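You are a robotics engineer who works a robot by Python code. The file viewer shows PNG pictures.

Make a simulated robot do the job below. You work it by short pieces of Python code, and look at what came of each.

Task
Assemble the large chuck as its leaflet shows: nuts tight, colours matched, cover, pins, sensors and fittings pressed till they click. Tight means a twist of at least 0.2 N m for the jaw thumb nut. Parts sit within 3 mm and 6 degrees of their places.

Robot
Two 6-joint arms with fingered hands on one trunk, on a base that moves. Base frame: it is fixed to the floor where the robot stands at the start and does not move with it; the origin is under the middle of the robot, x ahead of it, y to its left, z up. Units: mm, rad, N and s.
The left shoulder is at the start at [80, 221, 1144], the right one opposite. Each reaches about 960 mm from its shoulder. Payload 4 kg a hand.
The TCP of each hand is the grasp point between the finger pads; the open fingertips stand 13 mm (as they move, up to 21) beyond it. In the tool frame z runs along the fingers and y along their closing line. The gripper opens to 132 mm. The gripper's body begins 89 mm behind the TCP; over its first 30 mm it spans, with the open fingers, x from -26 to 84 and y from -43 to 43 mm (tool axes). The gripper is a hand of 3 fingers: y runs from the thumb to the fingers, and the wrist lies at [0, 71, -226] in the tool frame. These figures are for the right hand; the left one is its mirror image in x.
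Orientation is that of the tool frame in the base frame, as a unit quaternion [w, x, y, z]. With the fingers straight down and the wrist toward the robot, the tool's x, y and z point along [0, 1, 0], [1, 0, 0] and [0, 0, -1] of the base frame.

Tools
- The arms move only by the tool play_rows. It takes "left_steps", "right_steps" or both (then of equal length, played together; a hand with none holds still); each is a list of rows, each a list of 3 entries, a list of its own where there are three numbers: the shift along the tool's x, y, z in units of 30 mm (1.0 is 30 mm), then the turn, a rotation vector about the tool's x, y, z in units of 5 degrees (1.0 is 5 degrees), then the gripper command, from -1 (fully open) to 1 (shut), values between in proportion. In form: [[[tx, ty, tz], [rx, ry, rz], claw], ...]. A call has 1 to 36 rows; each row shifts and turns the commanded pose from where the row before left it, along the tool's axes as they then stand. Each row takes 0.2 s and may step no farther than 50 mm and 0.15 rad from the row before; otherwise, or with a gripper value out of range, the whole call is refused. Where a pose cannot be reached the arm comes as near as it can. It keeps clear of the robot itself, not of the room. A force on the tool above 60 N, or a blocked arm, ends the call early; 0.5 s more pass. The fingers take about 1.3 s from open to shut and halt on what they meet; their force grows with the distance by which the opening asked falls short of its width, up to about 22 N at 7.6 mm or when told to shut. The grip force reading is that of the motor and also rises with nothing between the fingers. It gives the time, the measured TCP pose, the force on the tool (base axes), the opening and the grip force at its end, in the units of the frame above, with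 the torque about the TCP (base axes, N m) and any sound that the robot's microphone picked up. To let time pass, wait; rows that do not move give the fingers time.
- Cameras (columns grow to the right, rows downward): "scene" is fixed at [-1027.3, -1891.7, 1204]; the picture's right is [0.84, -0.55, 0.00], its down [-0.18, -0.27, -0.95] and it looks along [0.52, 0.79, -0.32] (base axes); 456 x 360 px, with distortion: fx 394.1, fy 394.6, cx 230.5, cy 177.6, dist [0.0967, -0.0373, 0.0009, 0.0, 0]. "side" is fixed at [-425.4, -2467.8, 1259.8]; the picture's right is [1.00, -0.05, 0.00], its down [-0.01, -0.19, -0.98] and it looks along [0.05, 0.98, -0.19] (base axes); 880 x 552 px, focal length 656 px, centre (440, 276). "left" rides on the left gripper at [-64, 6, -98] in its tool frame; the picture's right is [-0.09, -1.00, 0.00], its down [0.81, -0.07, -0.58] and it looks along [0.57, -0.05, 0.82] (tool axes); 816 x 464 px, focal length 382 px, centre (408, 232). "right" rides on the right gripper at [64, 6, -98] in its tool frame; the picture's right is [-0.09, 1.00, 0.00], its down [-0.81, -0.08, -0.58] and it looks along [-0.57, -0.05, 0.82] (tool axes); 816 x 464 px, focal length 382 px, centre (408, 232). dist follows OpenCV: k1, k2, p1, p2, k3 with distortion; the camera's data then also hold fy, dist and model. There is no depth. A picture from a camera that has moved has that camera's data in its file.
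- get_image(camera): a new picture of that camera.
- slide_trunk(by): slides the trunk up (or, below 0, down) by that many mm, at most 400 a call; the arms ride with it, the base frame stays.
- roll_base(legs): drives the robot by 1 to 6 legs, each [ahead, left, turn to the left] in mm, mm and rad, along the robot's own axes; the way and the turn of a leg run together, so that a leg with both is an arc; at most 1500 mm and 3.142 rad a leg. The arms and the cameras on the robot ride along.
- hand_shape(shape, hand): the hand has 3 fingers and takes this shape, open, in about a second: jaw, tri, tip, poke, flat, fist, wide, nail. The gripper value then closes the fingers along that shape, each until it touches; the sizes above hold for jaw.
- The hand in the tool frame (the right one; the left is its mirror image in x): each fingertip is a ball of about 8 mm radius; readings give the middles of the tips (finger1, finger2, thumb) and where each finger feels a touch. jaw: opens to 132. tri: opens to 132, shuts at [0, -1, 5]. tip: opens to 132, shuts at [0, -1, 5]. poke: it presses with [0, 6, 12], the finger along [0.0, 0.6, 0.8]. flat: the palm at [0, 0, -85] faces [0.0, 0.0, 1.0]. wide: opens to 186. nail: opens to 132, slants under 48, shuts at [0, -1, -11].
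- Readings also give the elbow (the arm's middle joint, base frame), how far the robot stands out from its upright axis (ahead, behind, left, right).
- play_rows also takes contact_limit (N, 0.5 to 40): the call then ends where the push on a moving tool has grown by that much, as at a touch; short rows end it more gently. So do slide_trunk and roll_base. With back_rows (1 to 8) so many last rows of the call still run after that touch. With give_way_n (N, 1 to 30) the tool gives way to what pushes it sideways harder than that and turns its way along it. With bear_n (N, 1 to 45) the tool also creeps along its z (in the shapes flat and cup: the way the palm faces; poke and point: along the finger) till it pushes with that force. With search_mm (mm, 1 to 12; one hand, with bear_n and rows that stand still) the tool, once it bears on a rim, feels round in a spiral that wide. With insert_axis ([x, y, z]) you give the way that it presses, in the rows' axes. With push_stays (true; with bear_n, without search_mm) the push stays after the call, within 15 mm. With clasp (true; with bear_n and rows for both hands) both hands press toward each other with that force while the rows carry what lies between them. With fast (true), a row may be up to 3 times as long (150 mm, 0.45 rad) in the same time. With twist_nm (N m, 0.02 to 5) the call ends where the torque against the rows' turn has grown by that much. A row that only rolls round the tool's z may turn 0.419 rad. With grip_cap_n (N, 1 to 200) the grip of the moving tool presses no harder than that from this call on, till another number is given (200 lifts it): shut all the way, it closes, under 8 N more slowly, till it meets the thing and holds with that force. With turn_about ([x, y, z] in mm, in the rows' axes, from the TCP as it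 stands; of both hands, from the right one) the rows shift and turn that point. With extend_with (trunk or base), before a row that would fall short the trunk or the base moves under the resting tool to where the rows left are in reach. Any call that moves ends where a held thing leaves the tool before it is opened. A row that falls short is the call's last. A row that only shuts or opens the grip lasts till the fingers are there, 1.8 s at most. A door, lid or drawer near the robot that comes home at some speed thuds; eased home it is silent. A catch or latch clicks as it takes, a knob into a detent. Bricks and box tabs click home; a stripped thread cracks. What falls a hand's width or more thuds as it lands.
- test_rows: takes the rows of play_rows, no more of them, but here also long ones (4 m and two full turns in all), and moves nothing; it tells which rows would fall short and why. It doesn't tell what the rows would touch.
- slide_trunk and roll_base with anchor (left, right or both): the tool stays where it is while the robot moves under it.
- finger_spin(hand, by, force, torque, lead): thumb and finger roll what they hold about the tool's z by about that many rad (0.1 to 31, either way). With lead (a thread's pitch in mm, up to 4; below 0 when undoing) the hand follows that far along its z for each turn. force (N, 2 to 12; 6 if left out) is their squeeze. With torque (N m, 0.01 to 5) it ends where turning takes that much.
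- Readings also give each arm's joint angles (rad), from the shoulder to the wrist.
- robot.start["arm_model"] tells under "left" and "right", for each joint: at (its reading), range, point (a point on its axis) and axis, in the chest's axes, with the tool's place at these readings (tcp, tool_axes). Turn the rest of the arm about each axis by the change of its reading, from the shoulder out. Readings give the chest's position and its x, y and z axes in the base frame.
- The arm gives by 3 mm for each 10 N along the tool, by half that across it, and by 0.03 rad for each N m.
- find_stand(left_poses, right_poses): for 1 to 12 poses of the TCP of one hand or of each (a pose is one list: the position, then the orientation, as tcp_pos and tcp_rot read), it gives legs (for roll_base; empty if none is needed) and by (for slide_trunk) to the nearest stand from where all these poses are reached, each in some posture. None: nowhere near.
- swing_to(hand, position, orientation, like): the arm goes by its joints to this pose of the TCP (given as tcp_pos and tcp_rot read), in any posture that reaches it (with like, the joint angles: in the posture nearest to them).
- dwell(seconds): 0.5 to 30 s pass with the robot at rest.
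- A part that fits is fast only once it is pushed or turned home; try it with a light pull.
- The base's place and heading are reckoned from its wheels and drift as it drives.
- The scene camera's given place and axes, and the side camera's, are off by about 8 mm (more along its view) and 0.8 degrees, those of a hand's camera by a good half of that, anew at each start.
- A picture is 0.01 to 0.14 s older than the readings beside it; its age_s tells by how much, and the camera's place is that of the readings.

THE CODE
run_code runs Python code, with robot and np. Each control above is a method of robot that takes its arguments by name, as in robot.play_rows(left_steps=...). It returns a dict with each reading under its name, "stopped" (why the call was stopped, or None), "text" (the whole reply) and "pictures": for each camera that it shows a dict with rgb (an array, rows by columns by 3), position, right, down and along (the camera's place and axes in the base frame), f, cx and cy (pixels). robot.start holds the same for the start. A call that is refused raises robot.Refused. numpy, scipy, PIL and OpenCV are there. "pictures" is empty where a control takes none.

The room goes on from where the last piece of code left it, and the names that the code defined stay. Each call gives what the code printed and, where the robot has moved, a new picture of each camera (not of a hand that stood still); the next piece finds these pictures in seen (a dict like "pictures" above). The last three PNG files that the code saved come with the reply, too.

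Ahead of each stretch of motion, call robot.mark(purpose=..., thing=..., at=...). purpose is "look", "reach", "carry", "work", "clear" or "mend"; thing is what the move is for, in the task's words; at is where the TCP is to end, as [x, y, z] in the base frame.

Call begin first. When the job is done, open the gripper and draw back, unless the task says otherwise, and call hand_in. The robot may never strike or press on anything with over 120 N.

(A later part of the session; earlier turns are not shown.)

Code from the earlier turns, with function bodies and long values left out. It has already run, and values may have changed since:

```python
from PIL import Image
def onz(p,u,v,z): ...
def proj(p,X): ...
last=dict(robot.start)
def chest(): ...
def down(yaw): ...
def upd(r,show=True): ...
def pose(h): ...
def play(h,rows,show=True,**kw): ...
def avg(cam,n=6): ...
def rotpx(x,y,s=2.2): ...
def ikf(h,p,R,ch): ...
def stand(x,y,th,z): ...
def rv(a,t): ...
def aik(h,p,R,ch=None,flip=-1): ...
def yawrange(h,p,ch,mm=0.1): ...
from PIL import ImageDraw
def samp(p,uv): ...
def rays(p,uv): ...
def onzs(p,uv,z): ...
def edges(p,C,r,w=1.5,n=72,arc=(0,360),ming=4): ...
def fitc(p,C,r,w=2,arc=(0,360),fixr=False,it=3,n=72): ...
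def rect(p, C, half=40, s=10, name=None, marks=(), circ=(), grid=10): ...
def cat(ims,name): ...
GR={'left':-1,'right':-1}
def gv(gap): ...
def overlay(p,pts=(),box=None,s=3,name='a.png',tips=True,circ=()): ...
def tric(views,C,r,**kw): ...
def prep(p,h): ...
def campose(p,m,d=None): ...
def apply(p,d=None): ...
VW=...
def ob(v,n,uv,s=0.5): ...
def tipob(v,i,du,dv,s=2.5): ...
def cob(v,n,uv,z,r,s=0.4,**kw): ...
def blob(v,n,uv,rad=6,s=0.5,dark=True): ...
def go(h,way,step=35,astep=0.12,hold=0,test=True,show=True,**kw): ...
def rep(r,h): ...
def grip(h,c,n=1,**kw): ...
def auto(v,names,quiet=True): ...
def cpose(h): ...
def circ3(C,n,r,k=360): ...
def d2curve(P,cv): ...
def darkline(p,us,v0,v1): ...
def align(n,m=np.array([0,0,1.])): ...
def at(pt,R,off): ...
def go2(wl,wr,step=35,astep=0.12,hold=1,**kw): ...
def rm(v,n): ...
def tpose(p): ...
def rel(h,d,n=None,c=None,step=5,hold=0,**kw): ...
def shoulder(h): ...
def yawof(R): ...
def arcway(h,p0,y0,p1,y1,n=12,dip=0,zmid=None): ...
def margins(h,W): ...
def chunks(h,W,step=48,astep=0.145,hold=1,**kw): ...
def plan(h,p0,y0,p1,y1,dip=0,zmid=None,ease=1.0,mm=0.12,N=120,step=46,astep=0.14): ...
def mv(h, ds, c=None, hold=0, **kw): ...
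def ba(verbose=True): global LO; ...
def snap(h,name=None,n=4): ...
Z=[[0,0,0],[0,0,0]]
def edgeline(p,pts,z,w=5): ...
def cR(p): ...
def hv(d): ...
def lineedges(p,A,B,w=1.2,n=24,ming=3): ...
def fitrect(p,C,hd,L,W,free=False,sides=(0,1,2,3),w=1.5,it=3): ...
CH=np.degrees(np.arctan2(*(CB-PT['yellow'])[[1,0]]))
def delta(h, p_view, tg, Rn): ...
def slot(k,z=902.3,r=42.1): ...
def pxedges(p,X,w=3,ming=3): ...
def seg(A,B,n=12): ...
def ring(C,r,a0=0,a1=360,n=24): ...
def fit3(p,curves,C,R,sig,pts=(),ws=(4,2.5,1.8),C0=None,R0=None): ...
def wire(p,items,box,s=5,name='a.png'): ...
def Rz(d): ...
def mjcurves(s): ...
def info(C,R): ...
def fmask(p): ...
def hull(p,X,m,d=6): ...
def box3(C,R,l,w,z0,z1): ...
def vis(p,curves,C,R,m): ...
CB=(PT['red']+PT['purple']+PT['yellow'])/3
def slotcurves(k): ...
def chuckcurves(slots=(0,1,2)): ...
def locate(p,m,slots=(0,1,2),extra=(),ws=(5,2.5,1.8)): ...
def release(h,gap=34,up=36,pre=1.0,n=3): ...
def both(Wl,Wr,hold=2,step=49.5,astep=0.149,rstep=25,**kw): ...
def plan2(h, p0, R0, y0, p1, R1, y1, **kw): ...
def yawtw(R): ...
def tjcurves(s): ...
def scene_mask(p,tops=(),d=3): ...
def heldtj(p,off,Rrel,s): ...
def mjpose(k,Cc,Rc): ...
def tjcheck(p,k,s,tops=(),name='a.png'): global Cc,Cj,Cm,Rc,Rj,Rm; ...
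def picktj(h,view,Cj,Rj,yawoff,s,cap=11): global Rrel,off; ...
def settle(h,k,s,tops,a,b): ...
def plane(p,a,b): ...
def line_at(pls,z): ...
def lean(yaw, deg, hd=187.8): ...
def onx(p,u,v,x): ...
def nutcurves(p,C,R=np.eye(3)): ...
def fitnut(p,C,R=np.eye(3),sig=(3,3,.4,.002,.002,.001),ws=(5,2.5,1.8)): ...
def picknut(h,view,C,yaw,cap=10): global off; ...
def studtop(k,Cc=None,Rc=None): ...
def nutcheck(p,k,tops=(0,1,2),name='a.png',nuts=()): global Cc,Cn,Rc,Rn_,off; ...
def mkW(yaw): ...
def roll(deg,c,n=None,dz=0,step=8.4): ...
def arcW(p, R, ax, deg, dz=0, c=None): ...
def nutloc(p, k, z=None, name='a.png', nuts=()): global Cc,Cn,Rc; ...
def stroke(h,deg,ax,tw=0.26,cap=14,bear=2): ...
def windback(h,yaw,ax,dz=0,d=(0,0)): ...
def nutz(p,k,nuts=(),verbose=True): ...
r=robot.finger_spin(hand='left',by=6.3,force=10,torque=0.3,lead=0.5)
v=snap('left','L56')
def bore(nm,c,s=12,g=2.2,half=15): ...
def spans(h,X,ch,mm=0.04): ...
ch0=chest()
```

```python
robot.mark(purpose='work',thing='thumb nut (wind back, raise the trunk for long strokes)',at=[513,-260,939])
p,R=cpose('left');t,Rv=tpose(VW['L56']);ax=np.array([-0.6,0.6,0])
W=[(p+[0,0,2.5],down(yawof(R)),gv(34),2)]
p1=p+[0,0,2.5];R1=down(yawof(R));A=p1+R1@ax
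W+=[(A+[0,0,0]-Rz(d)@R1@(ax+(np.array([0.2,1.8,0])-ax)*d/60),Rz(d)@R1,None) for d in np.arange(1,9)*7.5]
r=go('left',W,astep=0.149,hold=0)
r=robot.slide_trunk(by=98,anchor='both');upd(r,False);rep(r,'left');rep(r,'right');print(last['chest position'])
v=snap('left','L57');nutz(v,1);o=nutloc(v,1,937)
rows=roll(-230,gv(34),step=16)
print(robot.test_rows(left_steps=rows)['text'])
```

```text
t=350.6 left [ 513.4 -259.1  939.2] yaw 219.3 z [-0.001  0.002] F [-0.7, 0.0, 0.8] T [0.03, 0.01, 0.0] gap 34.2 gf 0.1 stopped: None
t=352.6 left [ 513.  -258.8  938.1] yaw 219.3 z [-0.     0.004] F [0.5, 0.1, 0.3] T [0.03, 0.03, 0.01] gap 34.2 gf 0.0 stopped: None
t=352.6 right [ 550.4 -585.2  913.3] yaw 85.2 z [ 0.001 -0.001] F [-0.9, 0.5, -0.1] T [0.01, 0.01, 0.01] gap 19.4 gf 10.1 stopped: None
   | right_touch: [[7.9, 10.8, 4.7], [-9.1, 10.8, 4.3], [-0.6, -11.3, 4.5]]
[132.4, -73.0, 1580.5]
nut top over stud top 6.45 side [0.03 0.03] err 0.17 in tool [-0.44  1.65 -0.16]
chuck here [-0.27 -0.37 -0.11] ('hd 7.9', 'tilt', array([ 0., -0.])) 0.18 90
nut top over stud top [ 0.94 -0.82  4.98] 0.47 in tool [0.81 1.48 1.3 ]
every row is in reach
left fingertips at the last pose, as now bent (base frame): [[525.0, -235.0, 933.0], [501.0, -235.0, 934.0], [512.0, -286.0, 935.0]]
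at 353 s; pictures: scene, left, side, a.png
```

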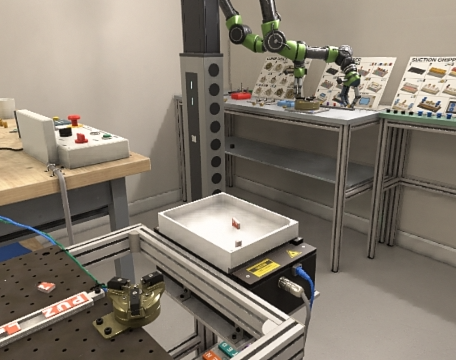

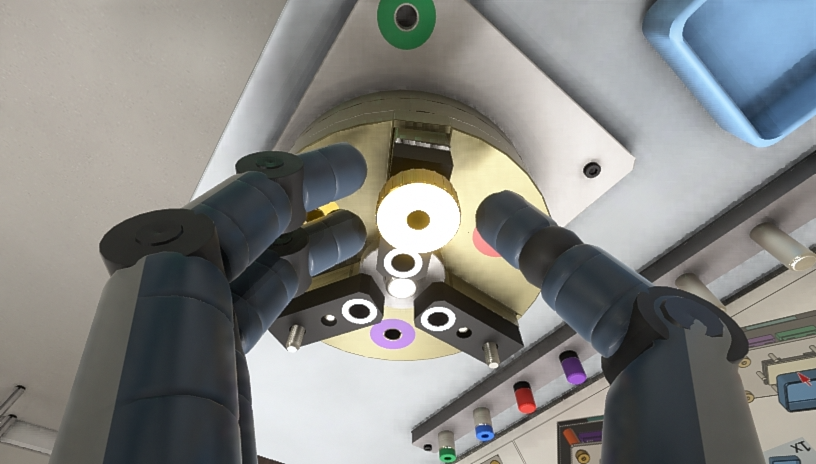

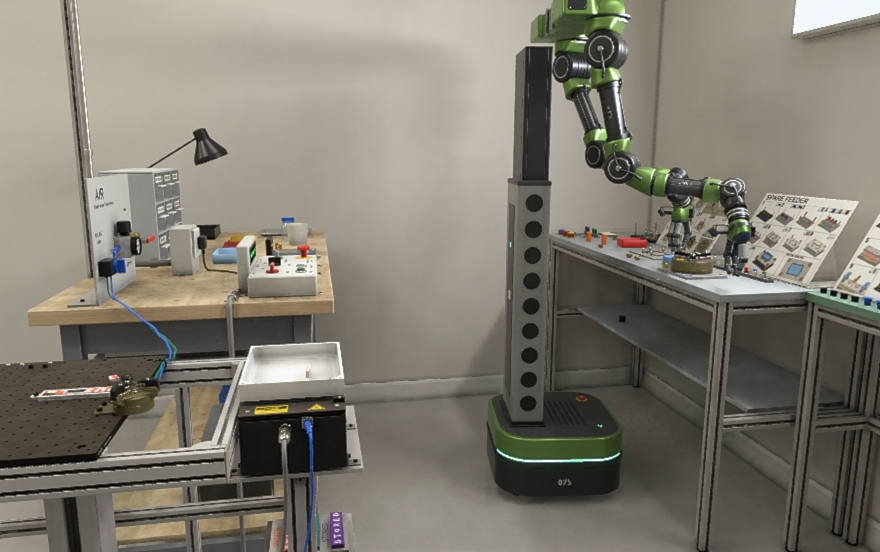

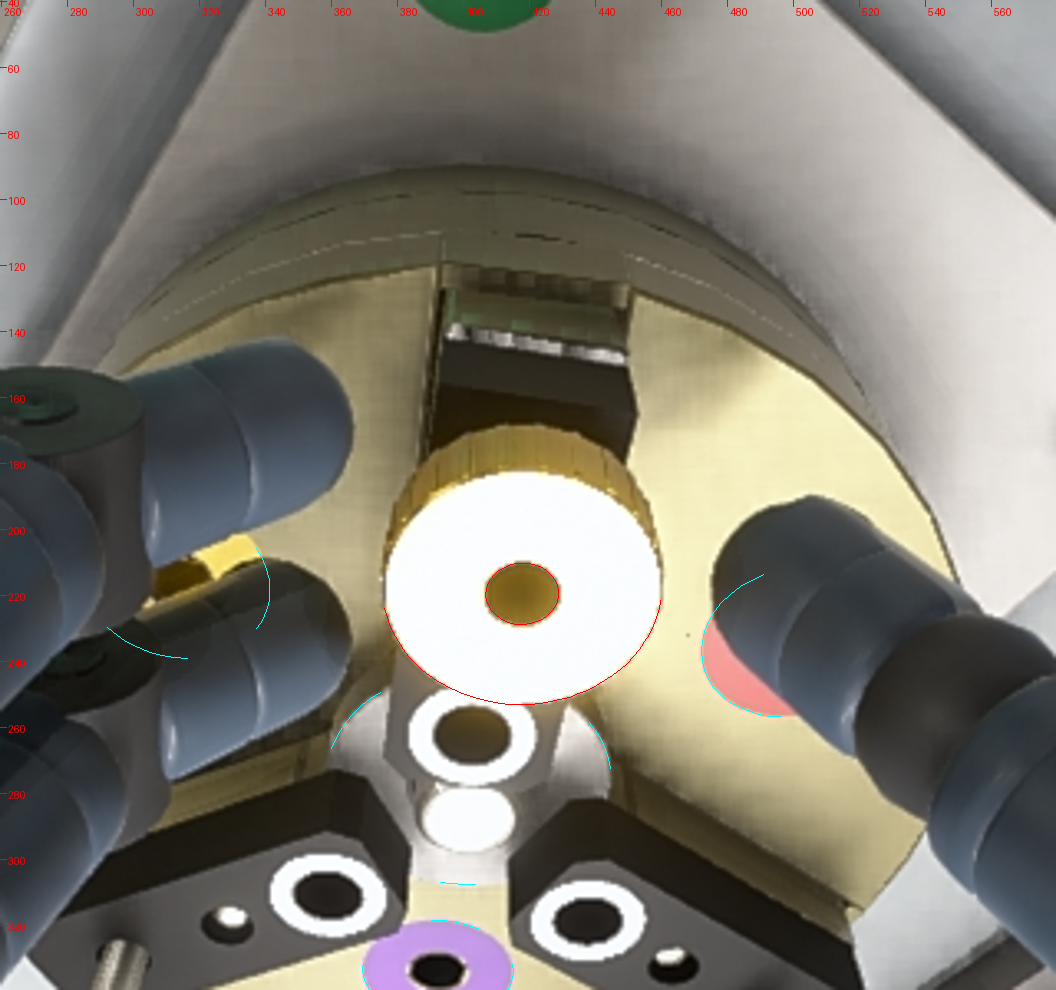

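```python
def chuckin(p,nuts=(),tops=(0,1,2)):
    m=scene_mask(p,tops)
    for j in nuts: m=hull(p,np.vstack([ring(studtop(j)+[0,0,6],13.6),ring(studtop(j)-[0,0,10],13.6)]),m,d=3)
    cs=vis(p,chuckcurves(())+[ring([0,0,6.9],19,0,360,72)],CB,Rz(CH),m)
    Cc,Rc,e=fit3(p,cs,CB,Rz(CH),np.array([2,2,0.7,.002,.002,.004]),ws=(5,2.5,1.8));return Cc,Rc
ims=[]
for nm in ('L44','L53','L55','L57'):
    q=VW[nm];Cc,Rc=chuckin(q,(1,) if nm!='L44' else ());Rk=Rc@Rz(120);C0=Cc+Rk@[19,0,20]
    f=fitc(q,C0,4.58,w=1.5);print(nm,'pin hole',(Rk.T@(f['C']-Cc)).round(2),round(f['r'],2))
    items=[([seg([62,-10,20],[62,10,20]),seg([62,-10,8],[62,10,8]),seg([63.8,-10,8],[63.8,10,8]),ring([19,0,20],4.58)],Cc,Rk,'red')]
    c=proj(q,Cc+Rk@[45,0,20]).round().astype(int);ims.append(wire(q,items,(c[0]-45,c[1]-75,c[0]+45,c[1]+85),4.2,None))
cat(ims,'a.png')
```

```text
L44 pin hole [19.09  0.32 20.  ] 4.54
L53 pin hole [19.54  0.28 20.  ] 4.54
L55 pin hole [19.6   0.47 20.  ] 4.56
L57 pin hole [19.04  1.38 20.  ] 4.54
at 353 s; pictures: a.png
```

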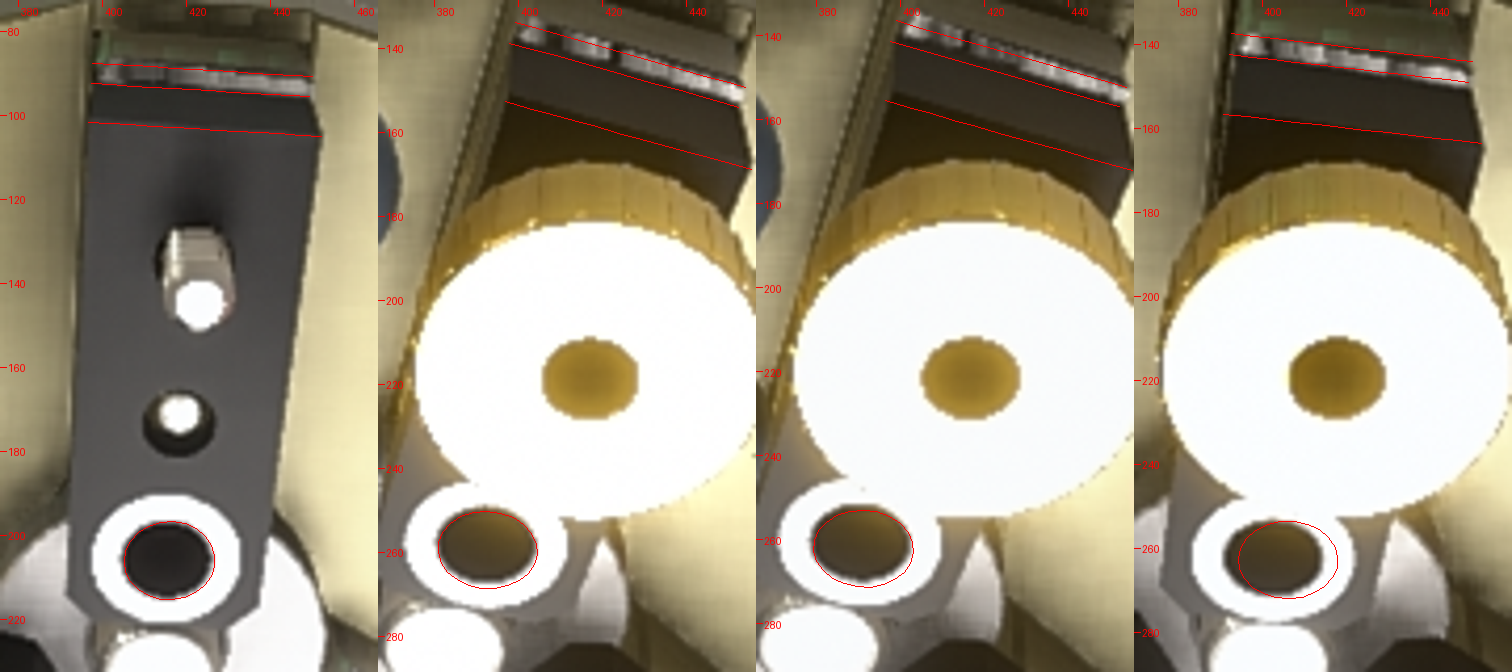

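```python
def windback(h,deg,ax,dz=0,opened=False,gap=33):
    g=gv(gap);rows=([] if opened else [Z+[g]])+roll(-deg,g,dz=dz,step=17)+[Z+[g]]
    r=play(h,rows,turn_about=list(map(float,ax)),fast=True);GR[h]=g;return r
def stroke(h,deg,ax,tw=0.26,cap=14,dz=0,step=8.5):
    y0=yawof(cpose(h)[1]);z0=cpose(h)[0][2]
    grip(h,1,grip_cap_n=cap)
    r=play(h,roll(deg,1,dz=dz,step=step)[:36],turn_about=list(map(float,ax)),twist_nm=tw)
    print('turned',round((y0-yawof(cpose(h)[1]))%360,1),'dz',round(cpose(h)[0][2]-z0,2));return r
robot.mark(purpose='work',thing='thumb nut (screw on)',at=[513,-260,939])
r=windback('left',221,[0.2,1.6,0],dz=-1.2,opened=True)
v=snap('left','L58');nutz(v,1);o=nutloc(v,1,937)
```

```text
t=355.8 left [ 512.2 -262.5  940. ] yaw 80.3 z [-0.003 -0.003] F [-0.1, -0.5, -0.3] T [0.0, 0.01, -0.02] gap 32.8 gf 0.0 stopped: None
nut top over stud top 5.43 side [-0.01 -0.27] err 0.35 in tool [0.12 2.14 2.97]
chuck here [ 0.84 -0.98 -0.24] ('hd 7.9', 'tilt', array([-0.,  0.])) 0.21 91
nut top over stud top [-0.45 -0.24  4.68] 0.37 in tool [0.55 2.09 3.72]
at 356 s; pictures: scene, left, side, a.png
```

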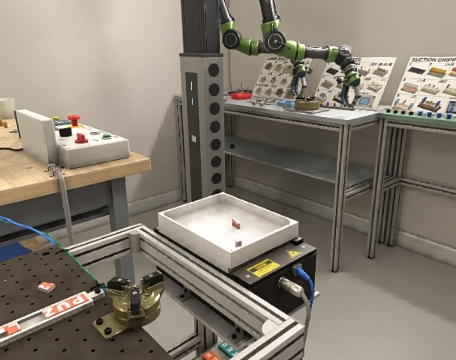

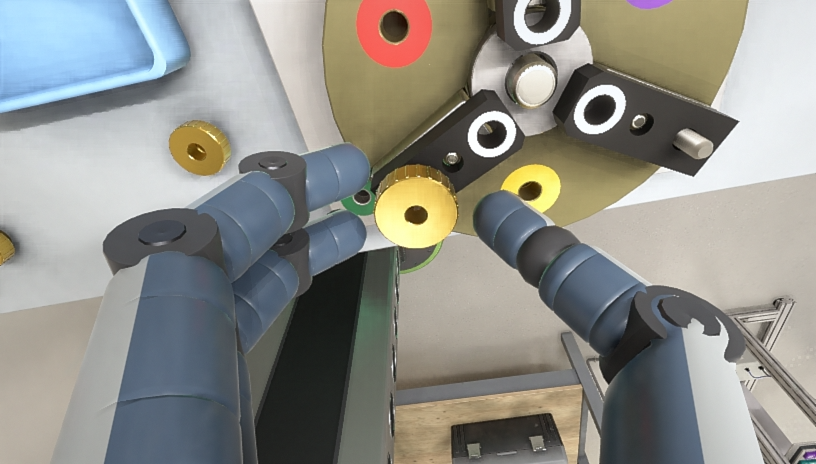

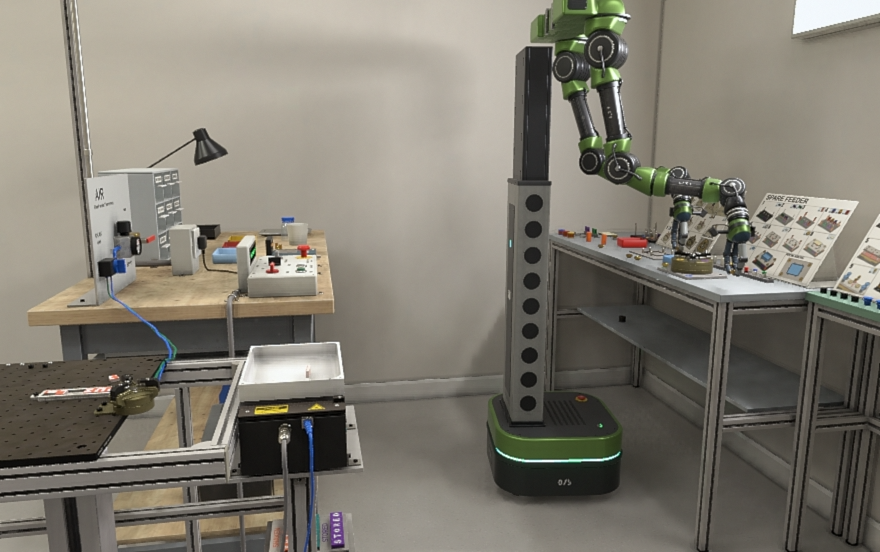

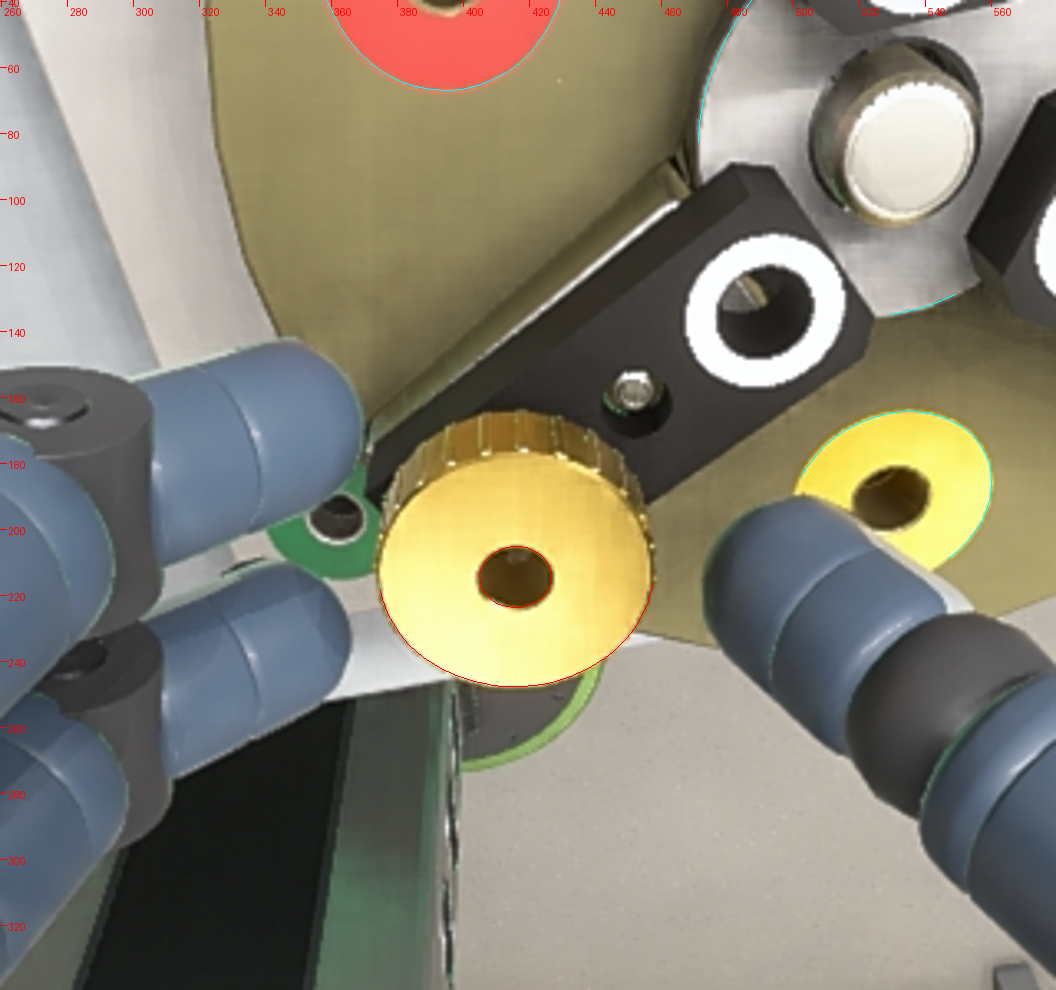

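```python
def stroke(h,deg,ax,tw=0.26,cap=14,dz=0,step=8.5,pre=None):
    if pre is not None: play(h,[[(np.array(pre)/30).tolist(),[0,0,0],gv(27)]],False)
    y0=yawof(cpose(h)[1]);z0=cpose(h)[0][2]
    grip(h,1,grip_cap_n=cap)
    r=play(h,roll(deg,1,dz=dz,step=step)[:36],turn_about=list(map(float,ax)),twist_nm=tw)
    r['turned']=(y0-yawof(cpose(h)[1]))%360
    print('turned',round(r['turned'],1),'dz',round(cpose(h)[0][2]-z0,2));return r
robot.mark(purpose='work',thing='thumb nut (screw on)',at=[513,-260,939])
AX=[0.2,1.9,0]
r=stroke('left',300,AX,dz=0.7,pre=[0,0,0.7])
v=snap('left','L59');nutz(v,1)
if not r['stopped']:
    r=windback('left',300,AX)
    v=snap('left','L60');nutz(v,1);o=nutloc(v,1,937)
    cat([overlay(VW[nm],box=(360,90,540,260),s=4,name=None,tips=False) for nm in ('L58','L60')],'b.png')
```

```text
t=357.8 left [ 511.3 -262.4  939.1] yaw 80.2 z [-0.002 -0.001] F [-0.5, -0.4, -0.4] T [0.02, 0.01, -0.03] gap 18.8 gf 9.7 stopped: None
   | left_touch: [[-7.7, 13.3, 5.3], [7.3, 11.9, 4.2], [-1.6, -11.3, 3.0]]
   tips [[-11.5, 16.7, 5.0], [11.8, 15.8, 5.7], [0.5, -17.0, 2.3]]
t=365.6 left [ 513.7 -260.9  939.4] yaw 140.6 z [-0.004 -0.001] F [-0.2, -0.6, -0.3] T [-0.01, 0.03, 0.04] gap 17.2 gf 13.7 stopped: None
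   | left_touch: [[-8.5, 12.7, 5.2], [6.9, 11.2, 4.9], [-0.6, -11.2, 3.7]]
turned 299.6 dz -0.05
nut top over stud top 3.38 side [ 0.01 -0.01] err 0.57 in tool [0.05 2.34 3.72]
t=370.8 left [ 511.5 -262.5  940.2] yaw 80.5 z [-0.007 -0.007] F [0.1, 0.2, 0.6] T [0.0, 0.0, -0.02] gap 33.2 gf 0.1 stopped: None
nut top over stud top 5.92 side [0.  0.1] err 0.35 in tool [-0.03  2.82  1.87]
chuck here [ 0.39 -0.62  0.47] ('hd 7.9', 'tilt', array([-0.,  0.])) 0.2 88
nut top over stud top [-1.09  0.15  4.13] 0.37 in tool [1.05 2.71 3.67]
at 371 s; pictures: scene, side, a.png, b.png
```

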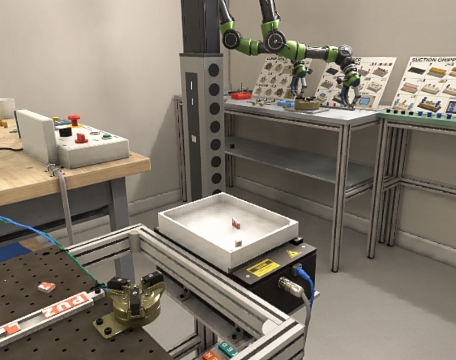

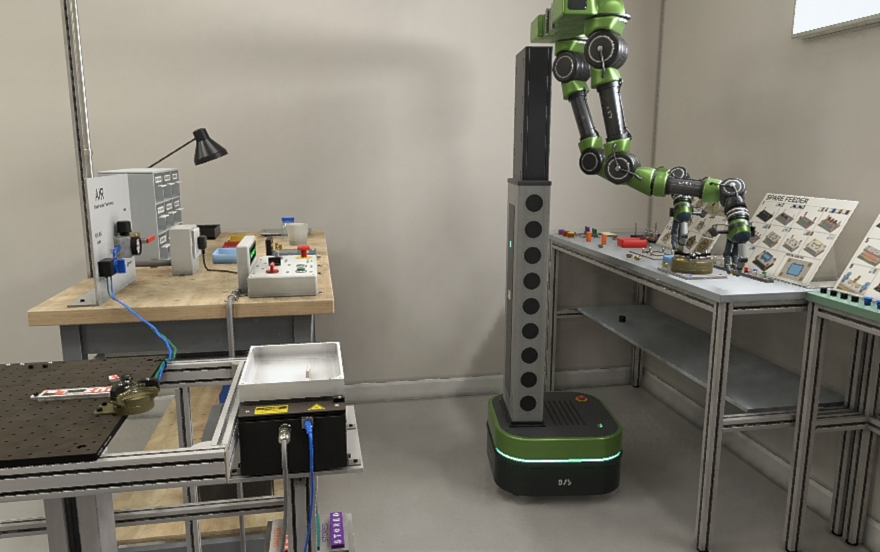

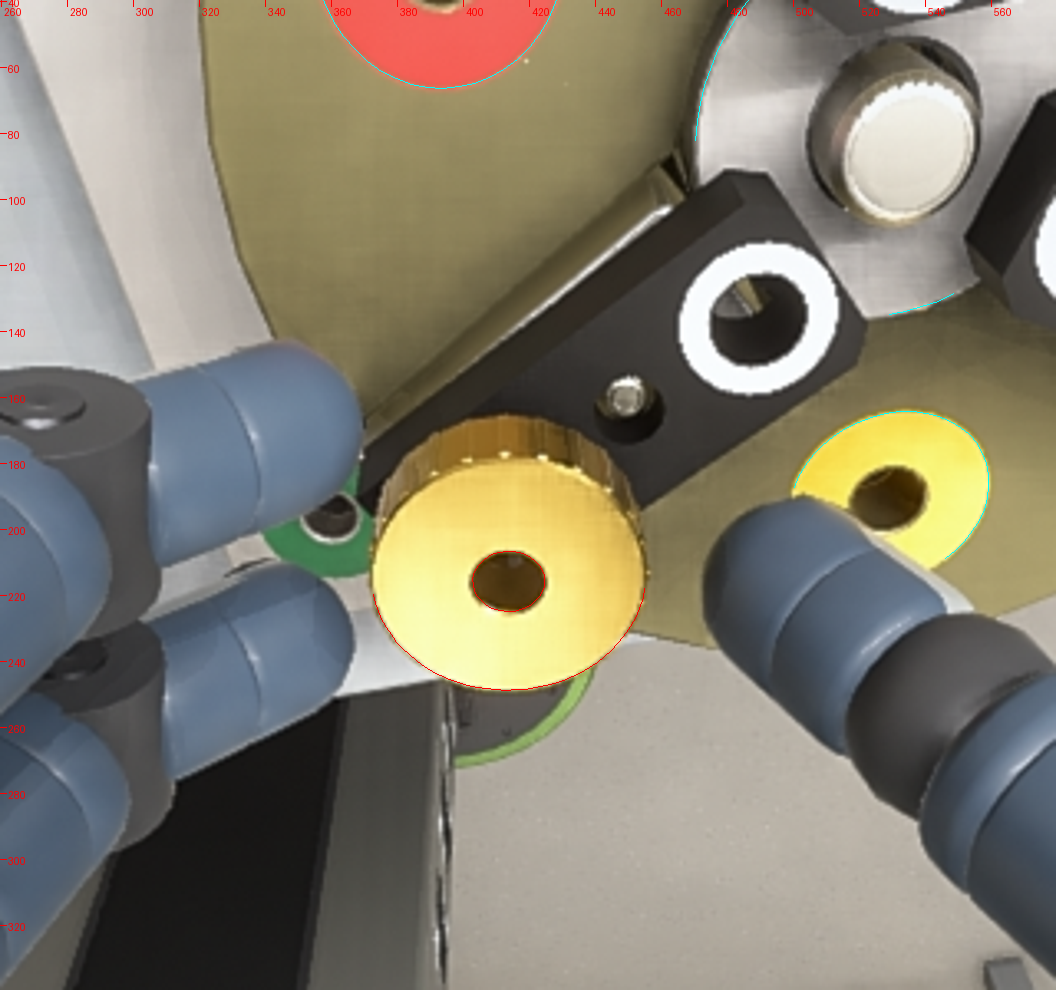

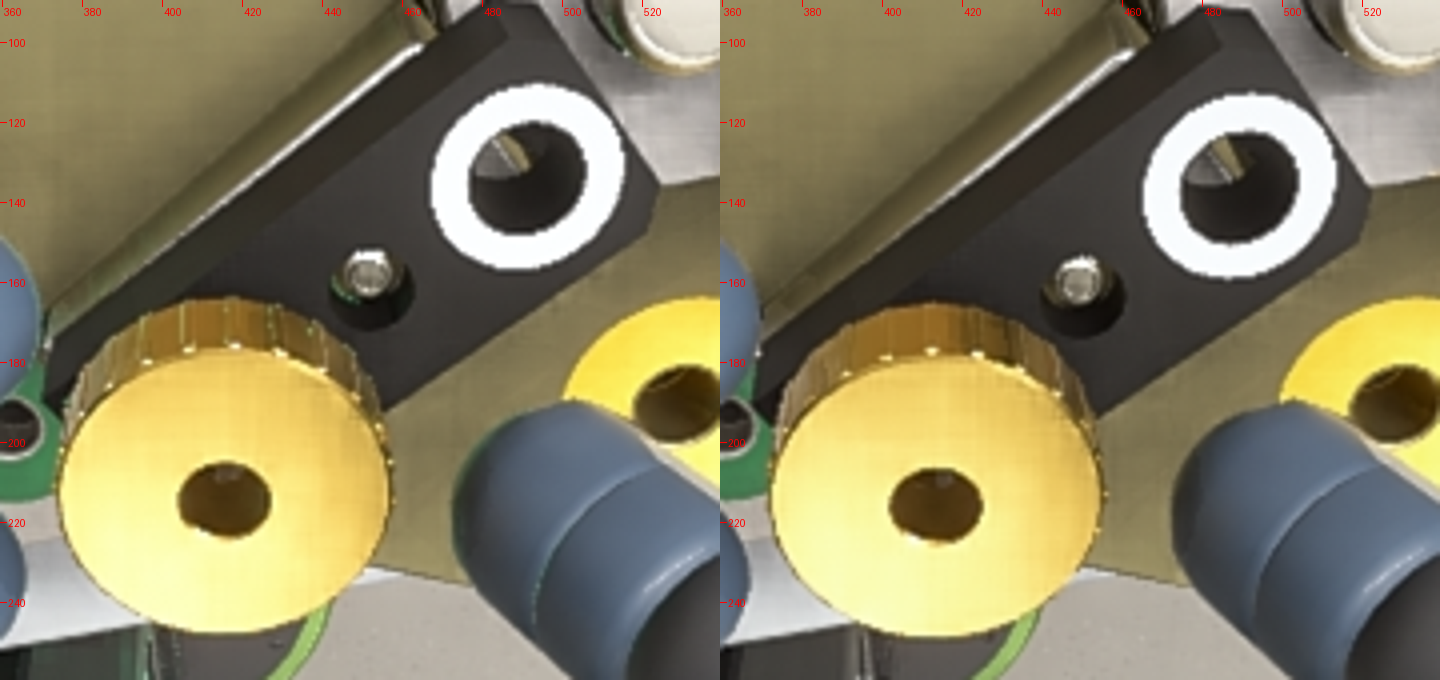

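```python
def nutrel(p,k,z,nuts=()):
    Cc,Rc=chuckin(p,list(nuts)+[k]);S=studtop(k,Cc,Rc);t,R=tpose(p)
    Cn,_,e=fitnut(p,S+[0,0,z],sig=(1.5,1.5,2.5,.002,.002,.001),ws=(7,3,1.8));o=R.T@(Cn-t);print('   nut',(Cn-S).round(2),e,'tool',o.round(2));return Cn-S,o
robot.mark(purpose='work',thing='thumb nut (screw on)',at=[513,-260,938])
zz=4.1
for i in range(2):
    r=stroke('left',300,AX,dz=0.6,pre=[np.clip(o[0]-0.5,-1,1)*0.6,np.clip(o[1]-1.9,-1,1)*0.7,max(0,min(1.0,o[2]-3.2))])
    if r['stopped']: break
    r=windback('left',300,AX)
    v=snap('left');d,o=nutrel(v,1,zz);zz=d[2]
v=snap('left','L61');overlay(v,box=(300,80,560,280),s=4,name='a.png',tips=False)
```

```text
t=372.8 left [ 511.1 -261.5  936.9] yaw 80.2 z [-0.007 -0.005] F [0.0, 0.1, 0.6] T [-0.02, -0.01, 0.0] gap 17.4 gf 14.0 stopped: None
   | left_touch: [[-8.5, 11.6, 6.0], [6.8, 12.0, 5.0], [-1.0, -10.7, 3.4]]
   tips [[-12.3, 16.1, 5.8], [11.7, 15.2, 4.6], [0.3, -16.3, 3.0]]
t=380.6 left [ 514.6 -260.5  939. ] yaw 140.9 z [ 0.    -0.002] F [-0.2, -0.3, -0.4] T [-0.01, -0.02, 0.01] gap 16.9 gf 13.7 stopped: None
   | left_touch: [[-8.0, 12.4, 5.1], [7.4, 11.6, 5.0], [-0.8, -11.4, 3.9]]
turned 299.4 dz 1.7
t=385.9 left [ 510.9 -262.3  939.2] yaw 80.8 z [-0.002 -0.003] F [0.2, -1.1, 0.4] T [-0.02, -0.02, -0.02] gap 32.4 gf 0.0 stopped: None
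   nut [-1.04 -0.04  3.46] 0.43 tool [1.   1.98 3.69]
t=388.4 left [ 511.5 -260.4  938.2] yaw 80.6 z [-0.001 -0.001] F [0.4, -1.0, 0.1] T [0.04, -0.05, -0.03] gap 19.5 gf 11.5 stopped: None
   | left_touch: [[-8.3, 11.5, 4.9], [7.0, 12.1, 5.2], [-1.1, -9.8, 2.7]]
   tips [[-11.6, 15.8, 4.4], [11.8, 17.3, 5.5], [-0.3, -16.8, 2.5]]
t=396.2 left [ 513.2 -260.3  937.4] yaw 140.7 z [ 0.    -0.005] F [0.4, -0.6, -0.7] T [0.0, -0.05, 0.01] gap 17.8 gf 14.2 stopped: None
   | left_touch: [[-8.9, 11.9, 4.9], [8.1, 11.9, 3.9], [-0.2, -10.4, 4.0]]
turned 299.9 dz -0.81
t=401.5 left [ 510.9 -260.9  939.2] yaw 80.8 z [-0.006 -0.005] F [-0.1, 0.7, -0.6] T [0.0, 0.01, -0.03] gap 32.5 gf 0.0 stopped: None
   nut [-1.02  0.39  2.44] 0.38 tool [-0.09  2.09  4.79]
at 401 s; pictures: scene, side, a.png
```

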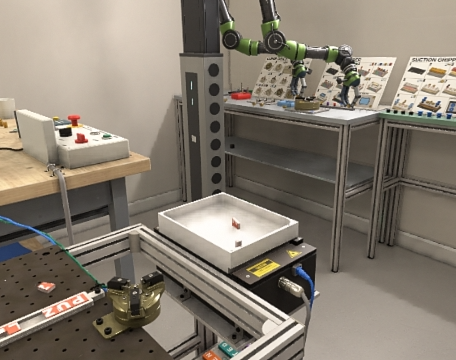

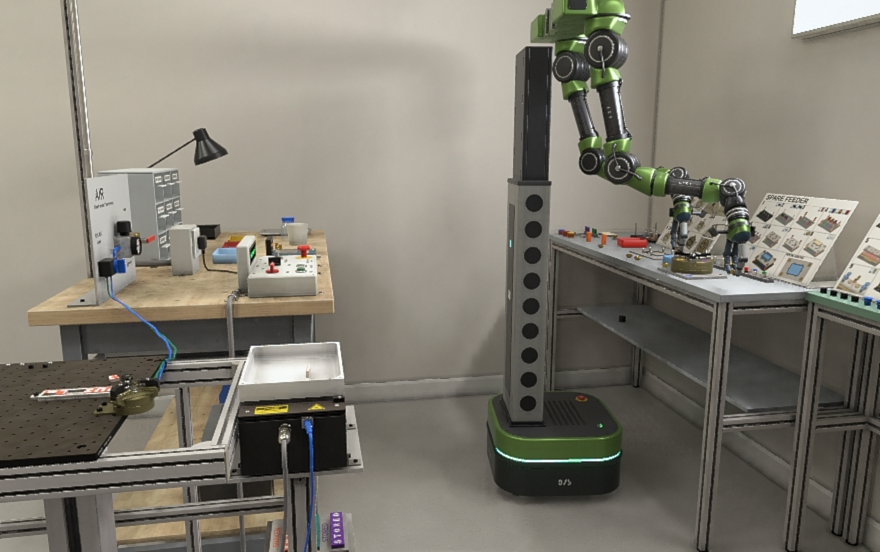

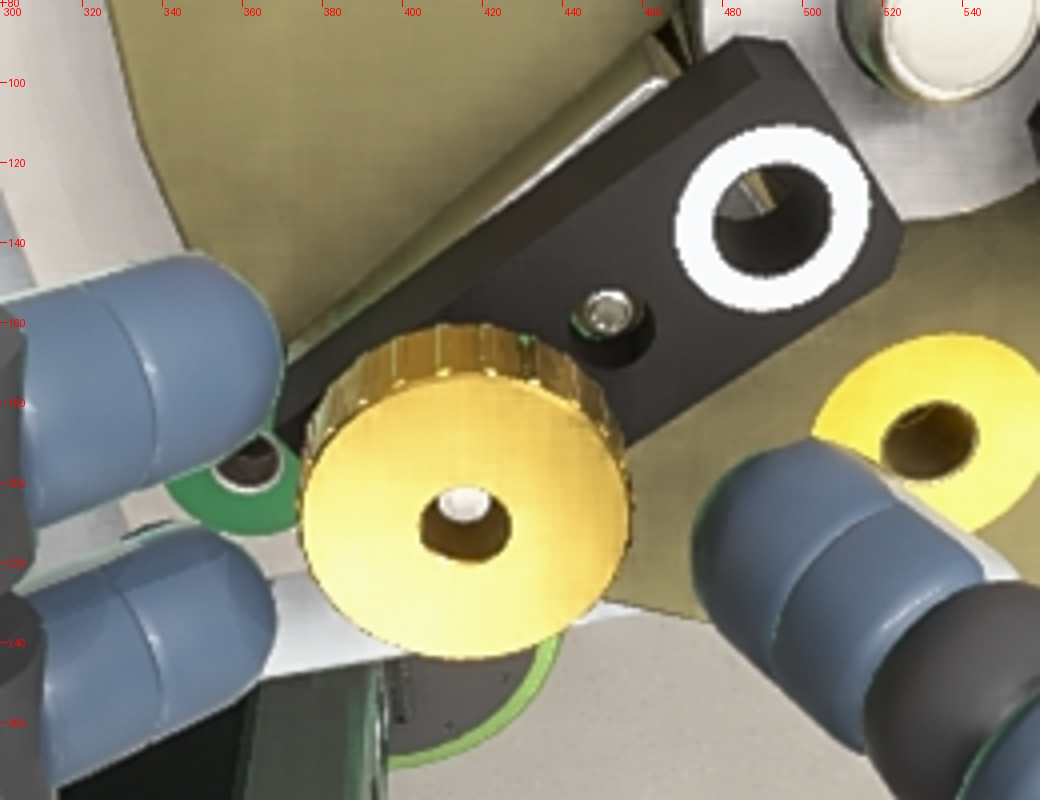

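```python
r=stroke('left',300,AX,dz=0.3,pre=[0,0,1.2],tw=0.26,cap=16)
print(r['text'])
v=snap('left','L62');overlay(v,box=(300,80,560,280),s=4,name='a.png',tips=False);d,o=nutrel(v,1,2)
```

```text
t=403.7 left [ 511.2 -261.8  936.6] yaw 80.7 z [-0.005 -0.005] F [1.1, -1.1, 0.2] T [0.01, 0.01, 0.04] gap 19.6 gf 12.8 stopped: None
   | left_touch: [[-8.9, 11.9, 4.6], [8.4, 11.8, 5.0], [-0.2, -10.6, 3.2]]
   tips [[-11.9, 16.8, 5.2], [12.5, 16.9, 5.3], [-0.1, -15.3, 3.2]]
t=410.8 left [ 514.4 -260.   939. ] yaw 237.8 z [-0.005 -0.002] F [2.8, -0.8, -1.7] T [-0.06, -0.01, 0.14] gap 17.7 gf 15.8 stopped: stopped in row 26 (left hand): the torque grew by the amount asked; the commanded pose is now the measured one
   | left_touch: [[-10.7, 15.1, 5.7], [5.2, 7.8, 3.7], [-2.2, -9.2, 2.3]]
turned 203.0 dz 1.81
time_s: 410.8
left_tcp_pos: [514.0, -260.5, 938.9]
left_tcp_rot: [0.003, 0.961, -0.277, -0.002]
left_wrist_force: [2.8, -0.8, -1.7]
left_ft_torque: [-0.06, -0.01, 0.14]
left_finger_gap: 17.7
left_finger_force: 15.8
left_shape: tip
left_fingertips: [[-12.1, 21.5, 5.6], [12.2, 8.3, 3.4], [0.3, -14.7, 3.0]]
left_touch: [[-10.7, 15.1, 5.7], [5.2, 7.8, 3.7], [-2.2, -9.2, 2.3]]
left_joint angles: [-1.054, 0.482, 0.0, 0.906, -0.604, -1.728, -1.068]
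left_elbow: [312.3, -30.5, 1263.7]
right_tcp_pos: [550.1, -585.3, 913.0]
right_tcp_rot: [0.001, 0.041, 0.999, -0.001]
right_wrist_force: [-0.7, -0.1, -0.8]
right_ft_torque: [0.02, 0.02, 0.0]
right_finger_gap: 19.1
right_finger_force: 10.7
right_shape: tip
right_fingertips: [[12.6, 15.8, 4.8], [-12.0, 15.7, 5.5], [0.3, -17.6, 3.3]]
right_touch: [[8.5, 11.0, 5.5], [-9.3, 11.3, 5.3], [-0.9, -10.4, 3.9]]
right_joint angles: [0.567, 0.091, 0.0, 1.384, -0.661, -1.187, -1.89]
right_elbow: [272.8, -328.5, 1208.5]
left joints allow a turn about the tool's z of: [1.745, -4.189]
trunk travel left (down, up): [-833.0, 7.0]
robot x, y, heading: [125.5, -70.6, -0.002]
stands out: [480.0, 290.0, 316.0, 576.0]
chest position: [133.3, -73.9, 1581.2]
chest axes: [[1.0, -0.001, -0.0025], [0.001, 1.0, 0.0019], [0.0025, -0.0019, 1.0]]
stops so far: 1, the hardest at 66 N
stopped in row 26 (left hand): the torque grew by the amount asked; the commanded pose is now the measured one
   nut [-0.02 -1.23 -2.29] 0.51 tool [-1.84  3.36  8.28]
at 411 s; pictures: scene, left, side, a.png
```

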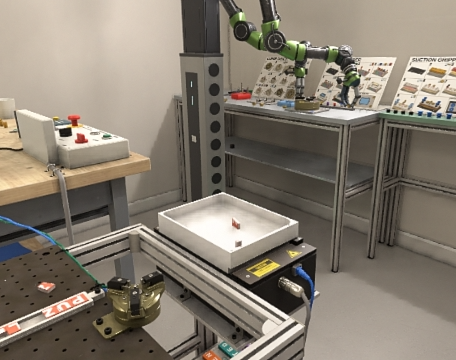

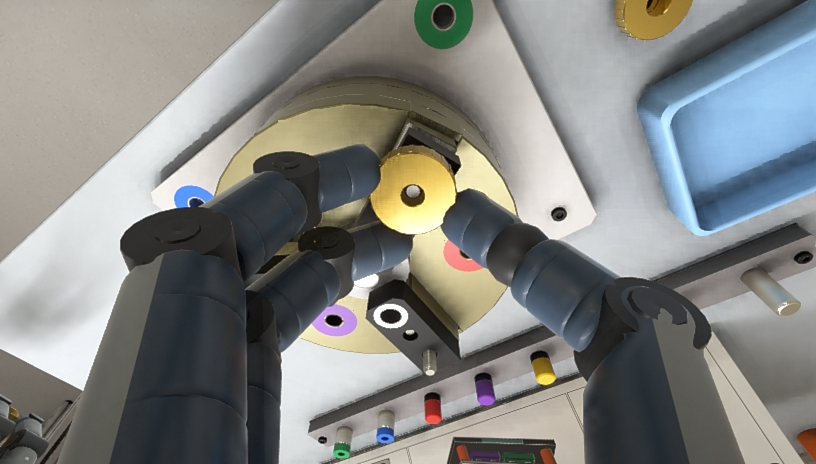

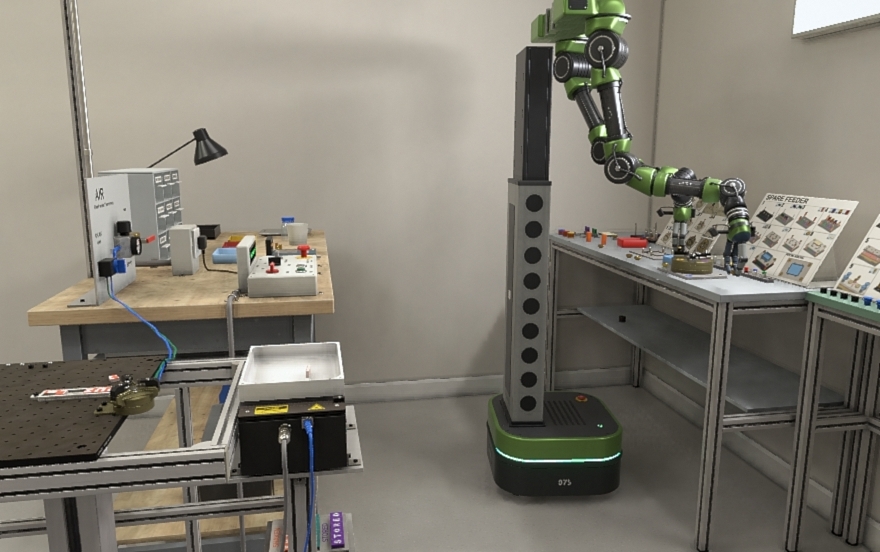

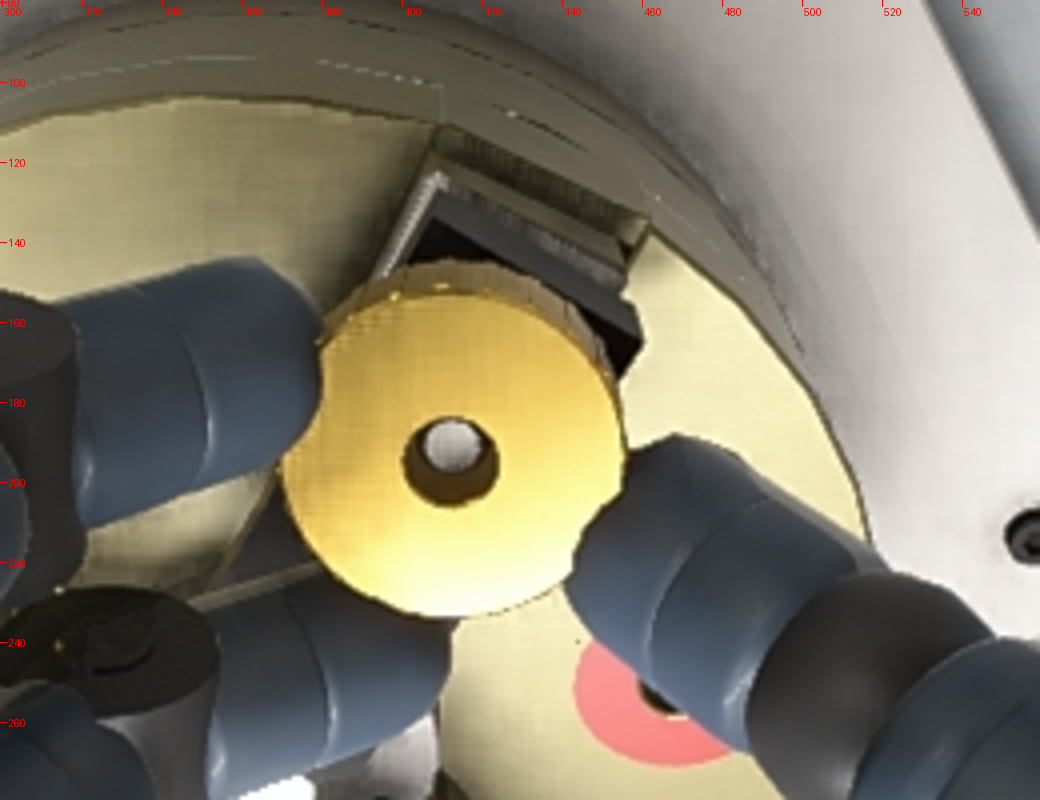

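```python
robot.mark(purpose='work',thing='thumb nut (fresh grip to check that it is tight)',at=[513,-260,937.5])
r=grip('left',gv(36),n=2)
v=snap('left','L63');overlay(v,box=(300,80,560,330),s=4,name='a.png',tips=False)
Cc,Rc=chuckin(v,[1]);Rk=Rc@Rz(120)
C=onz(v,412,195,934.3);Cn,_,e=fitnut(v,C,sig=(3,3,2.5,.002,.002,.001),ws=(7,3,1.8));print(Rk.T@(Cn-Cc),e);t,R=tpose(v);print(R.T@(Cn-t))
rect(v,Cc+Rk@[40,0,20],half=35,s=14,name='b.png')
```

```text
t=412.1 left [ 513.7 -258.4  939.7] yaw 237.7 z [-0.007 -0.003] F [0.4, 0.1, 0.3] T [0.02, 0.04, -0.05] gap 35.8 gf 0.1 stopped: None
   tips [[-12.6, 27.5, 6.9], [12.4, 26.7, 4.9], [0.0, -25.7, 4.0]]
[53.762  1.538 33.578] 0.79
[-4.957  2.609  2.953]
at 412 s; pictures: scene, left, side, a.png, b.png
```

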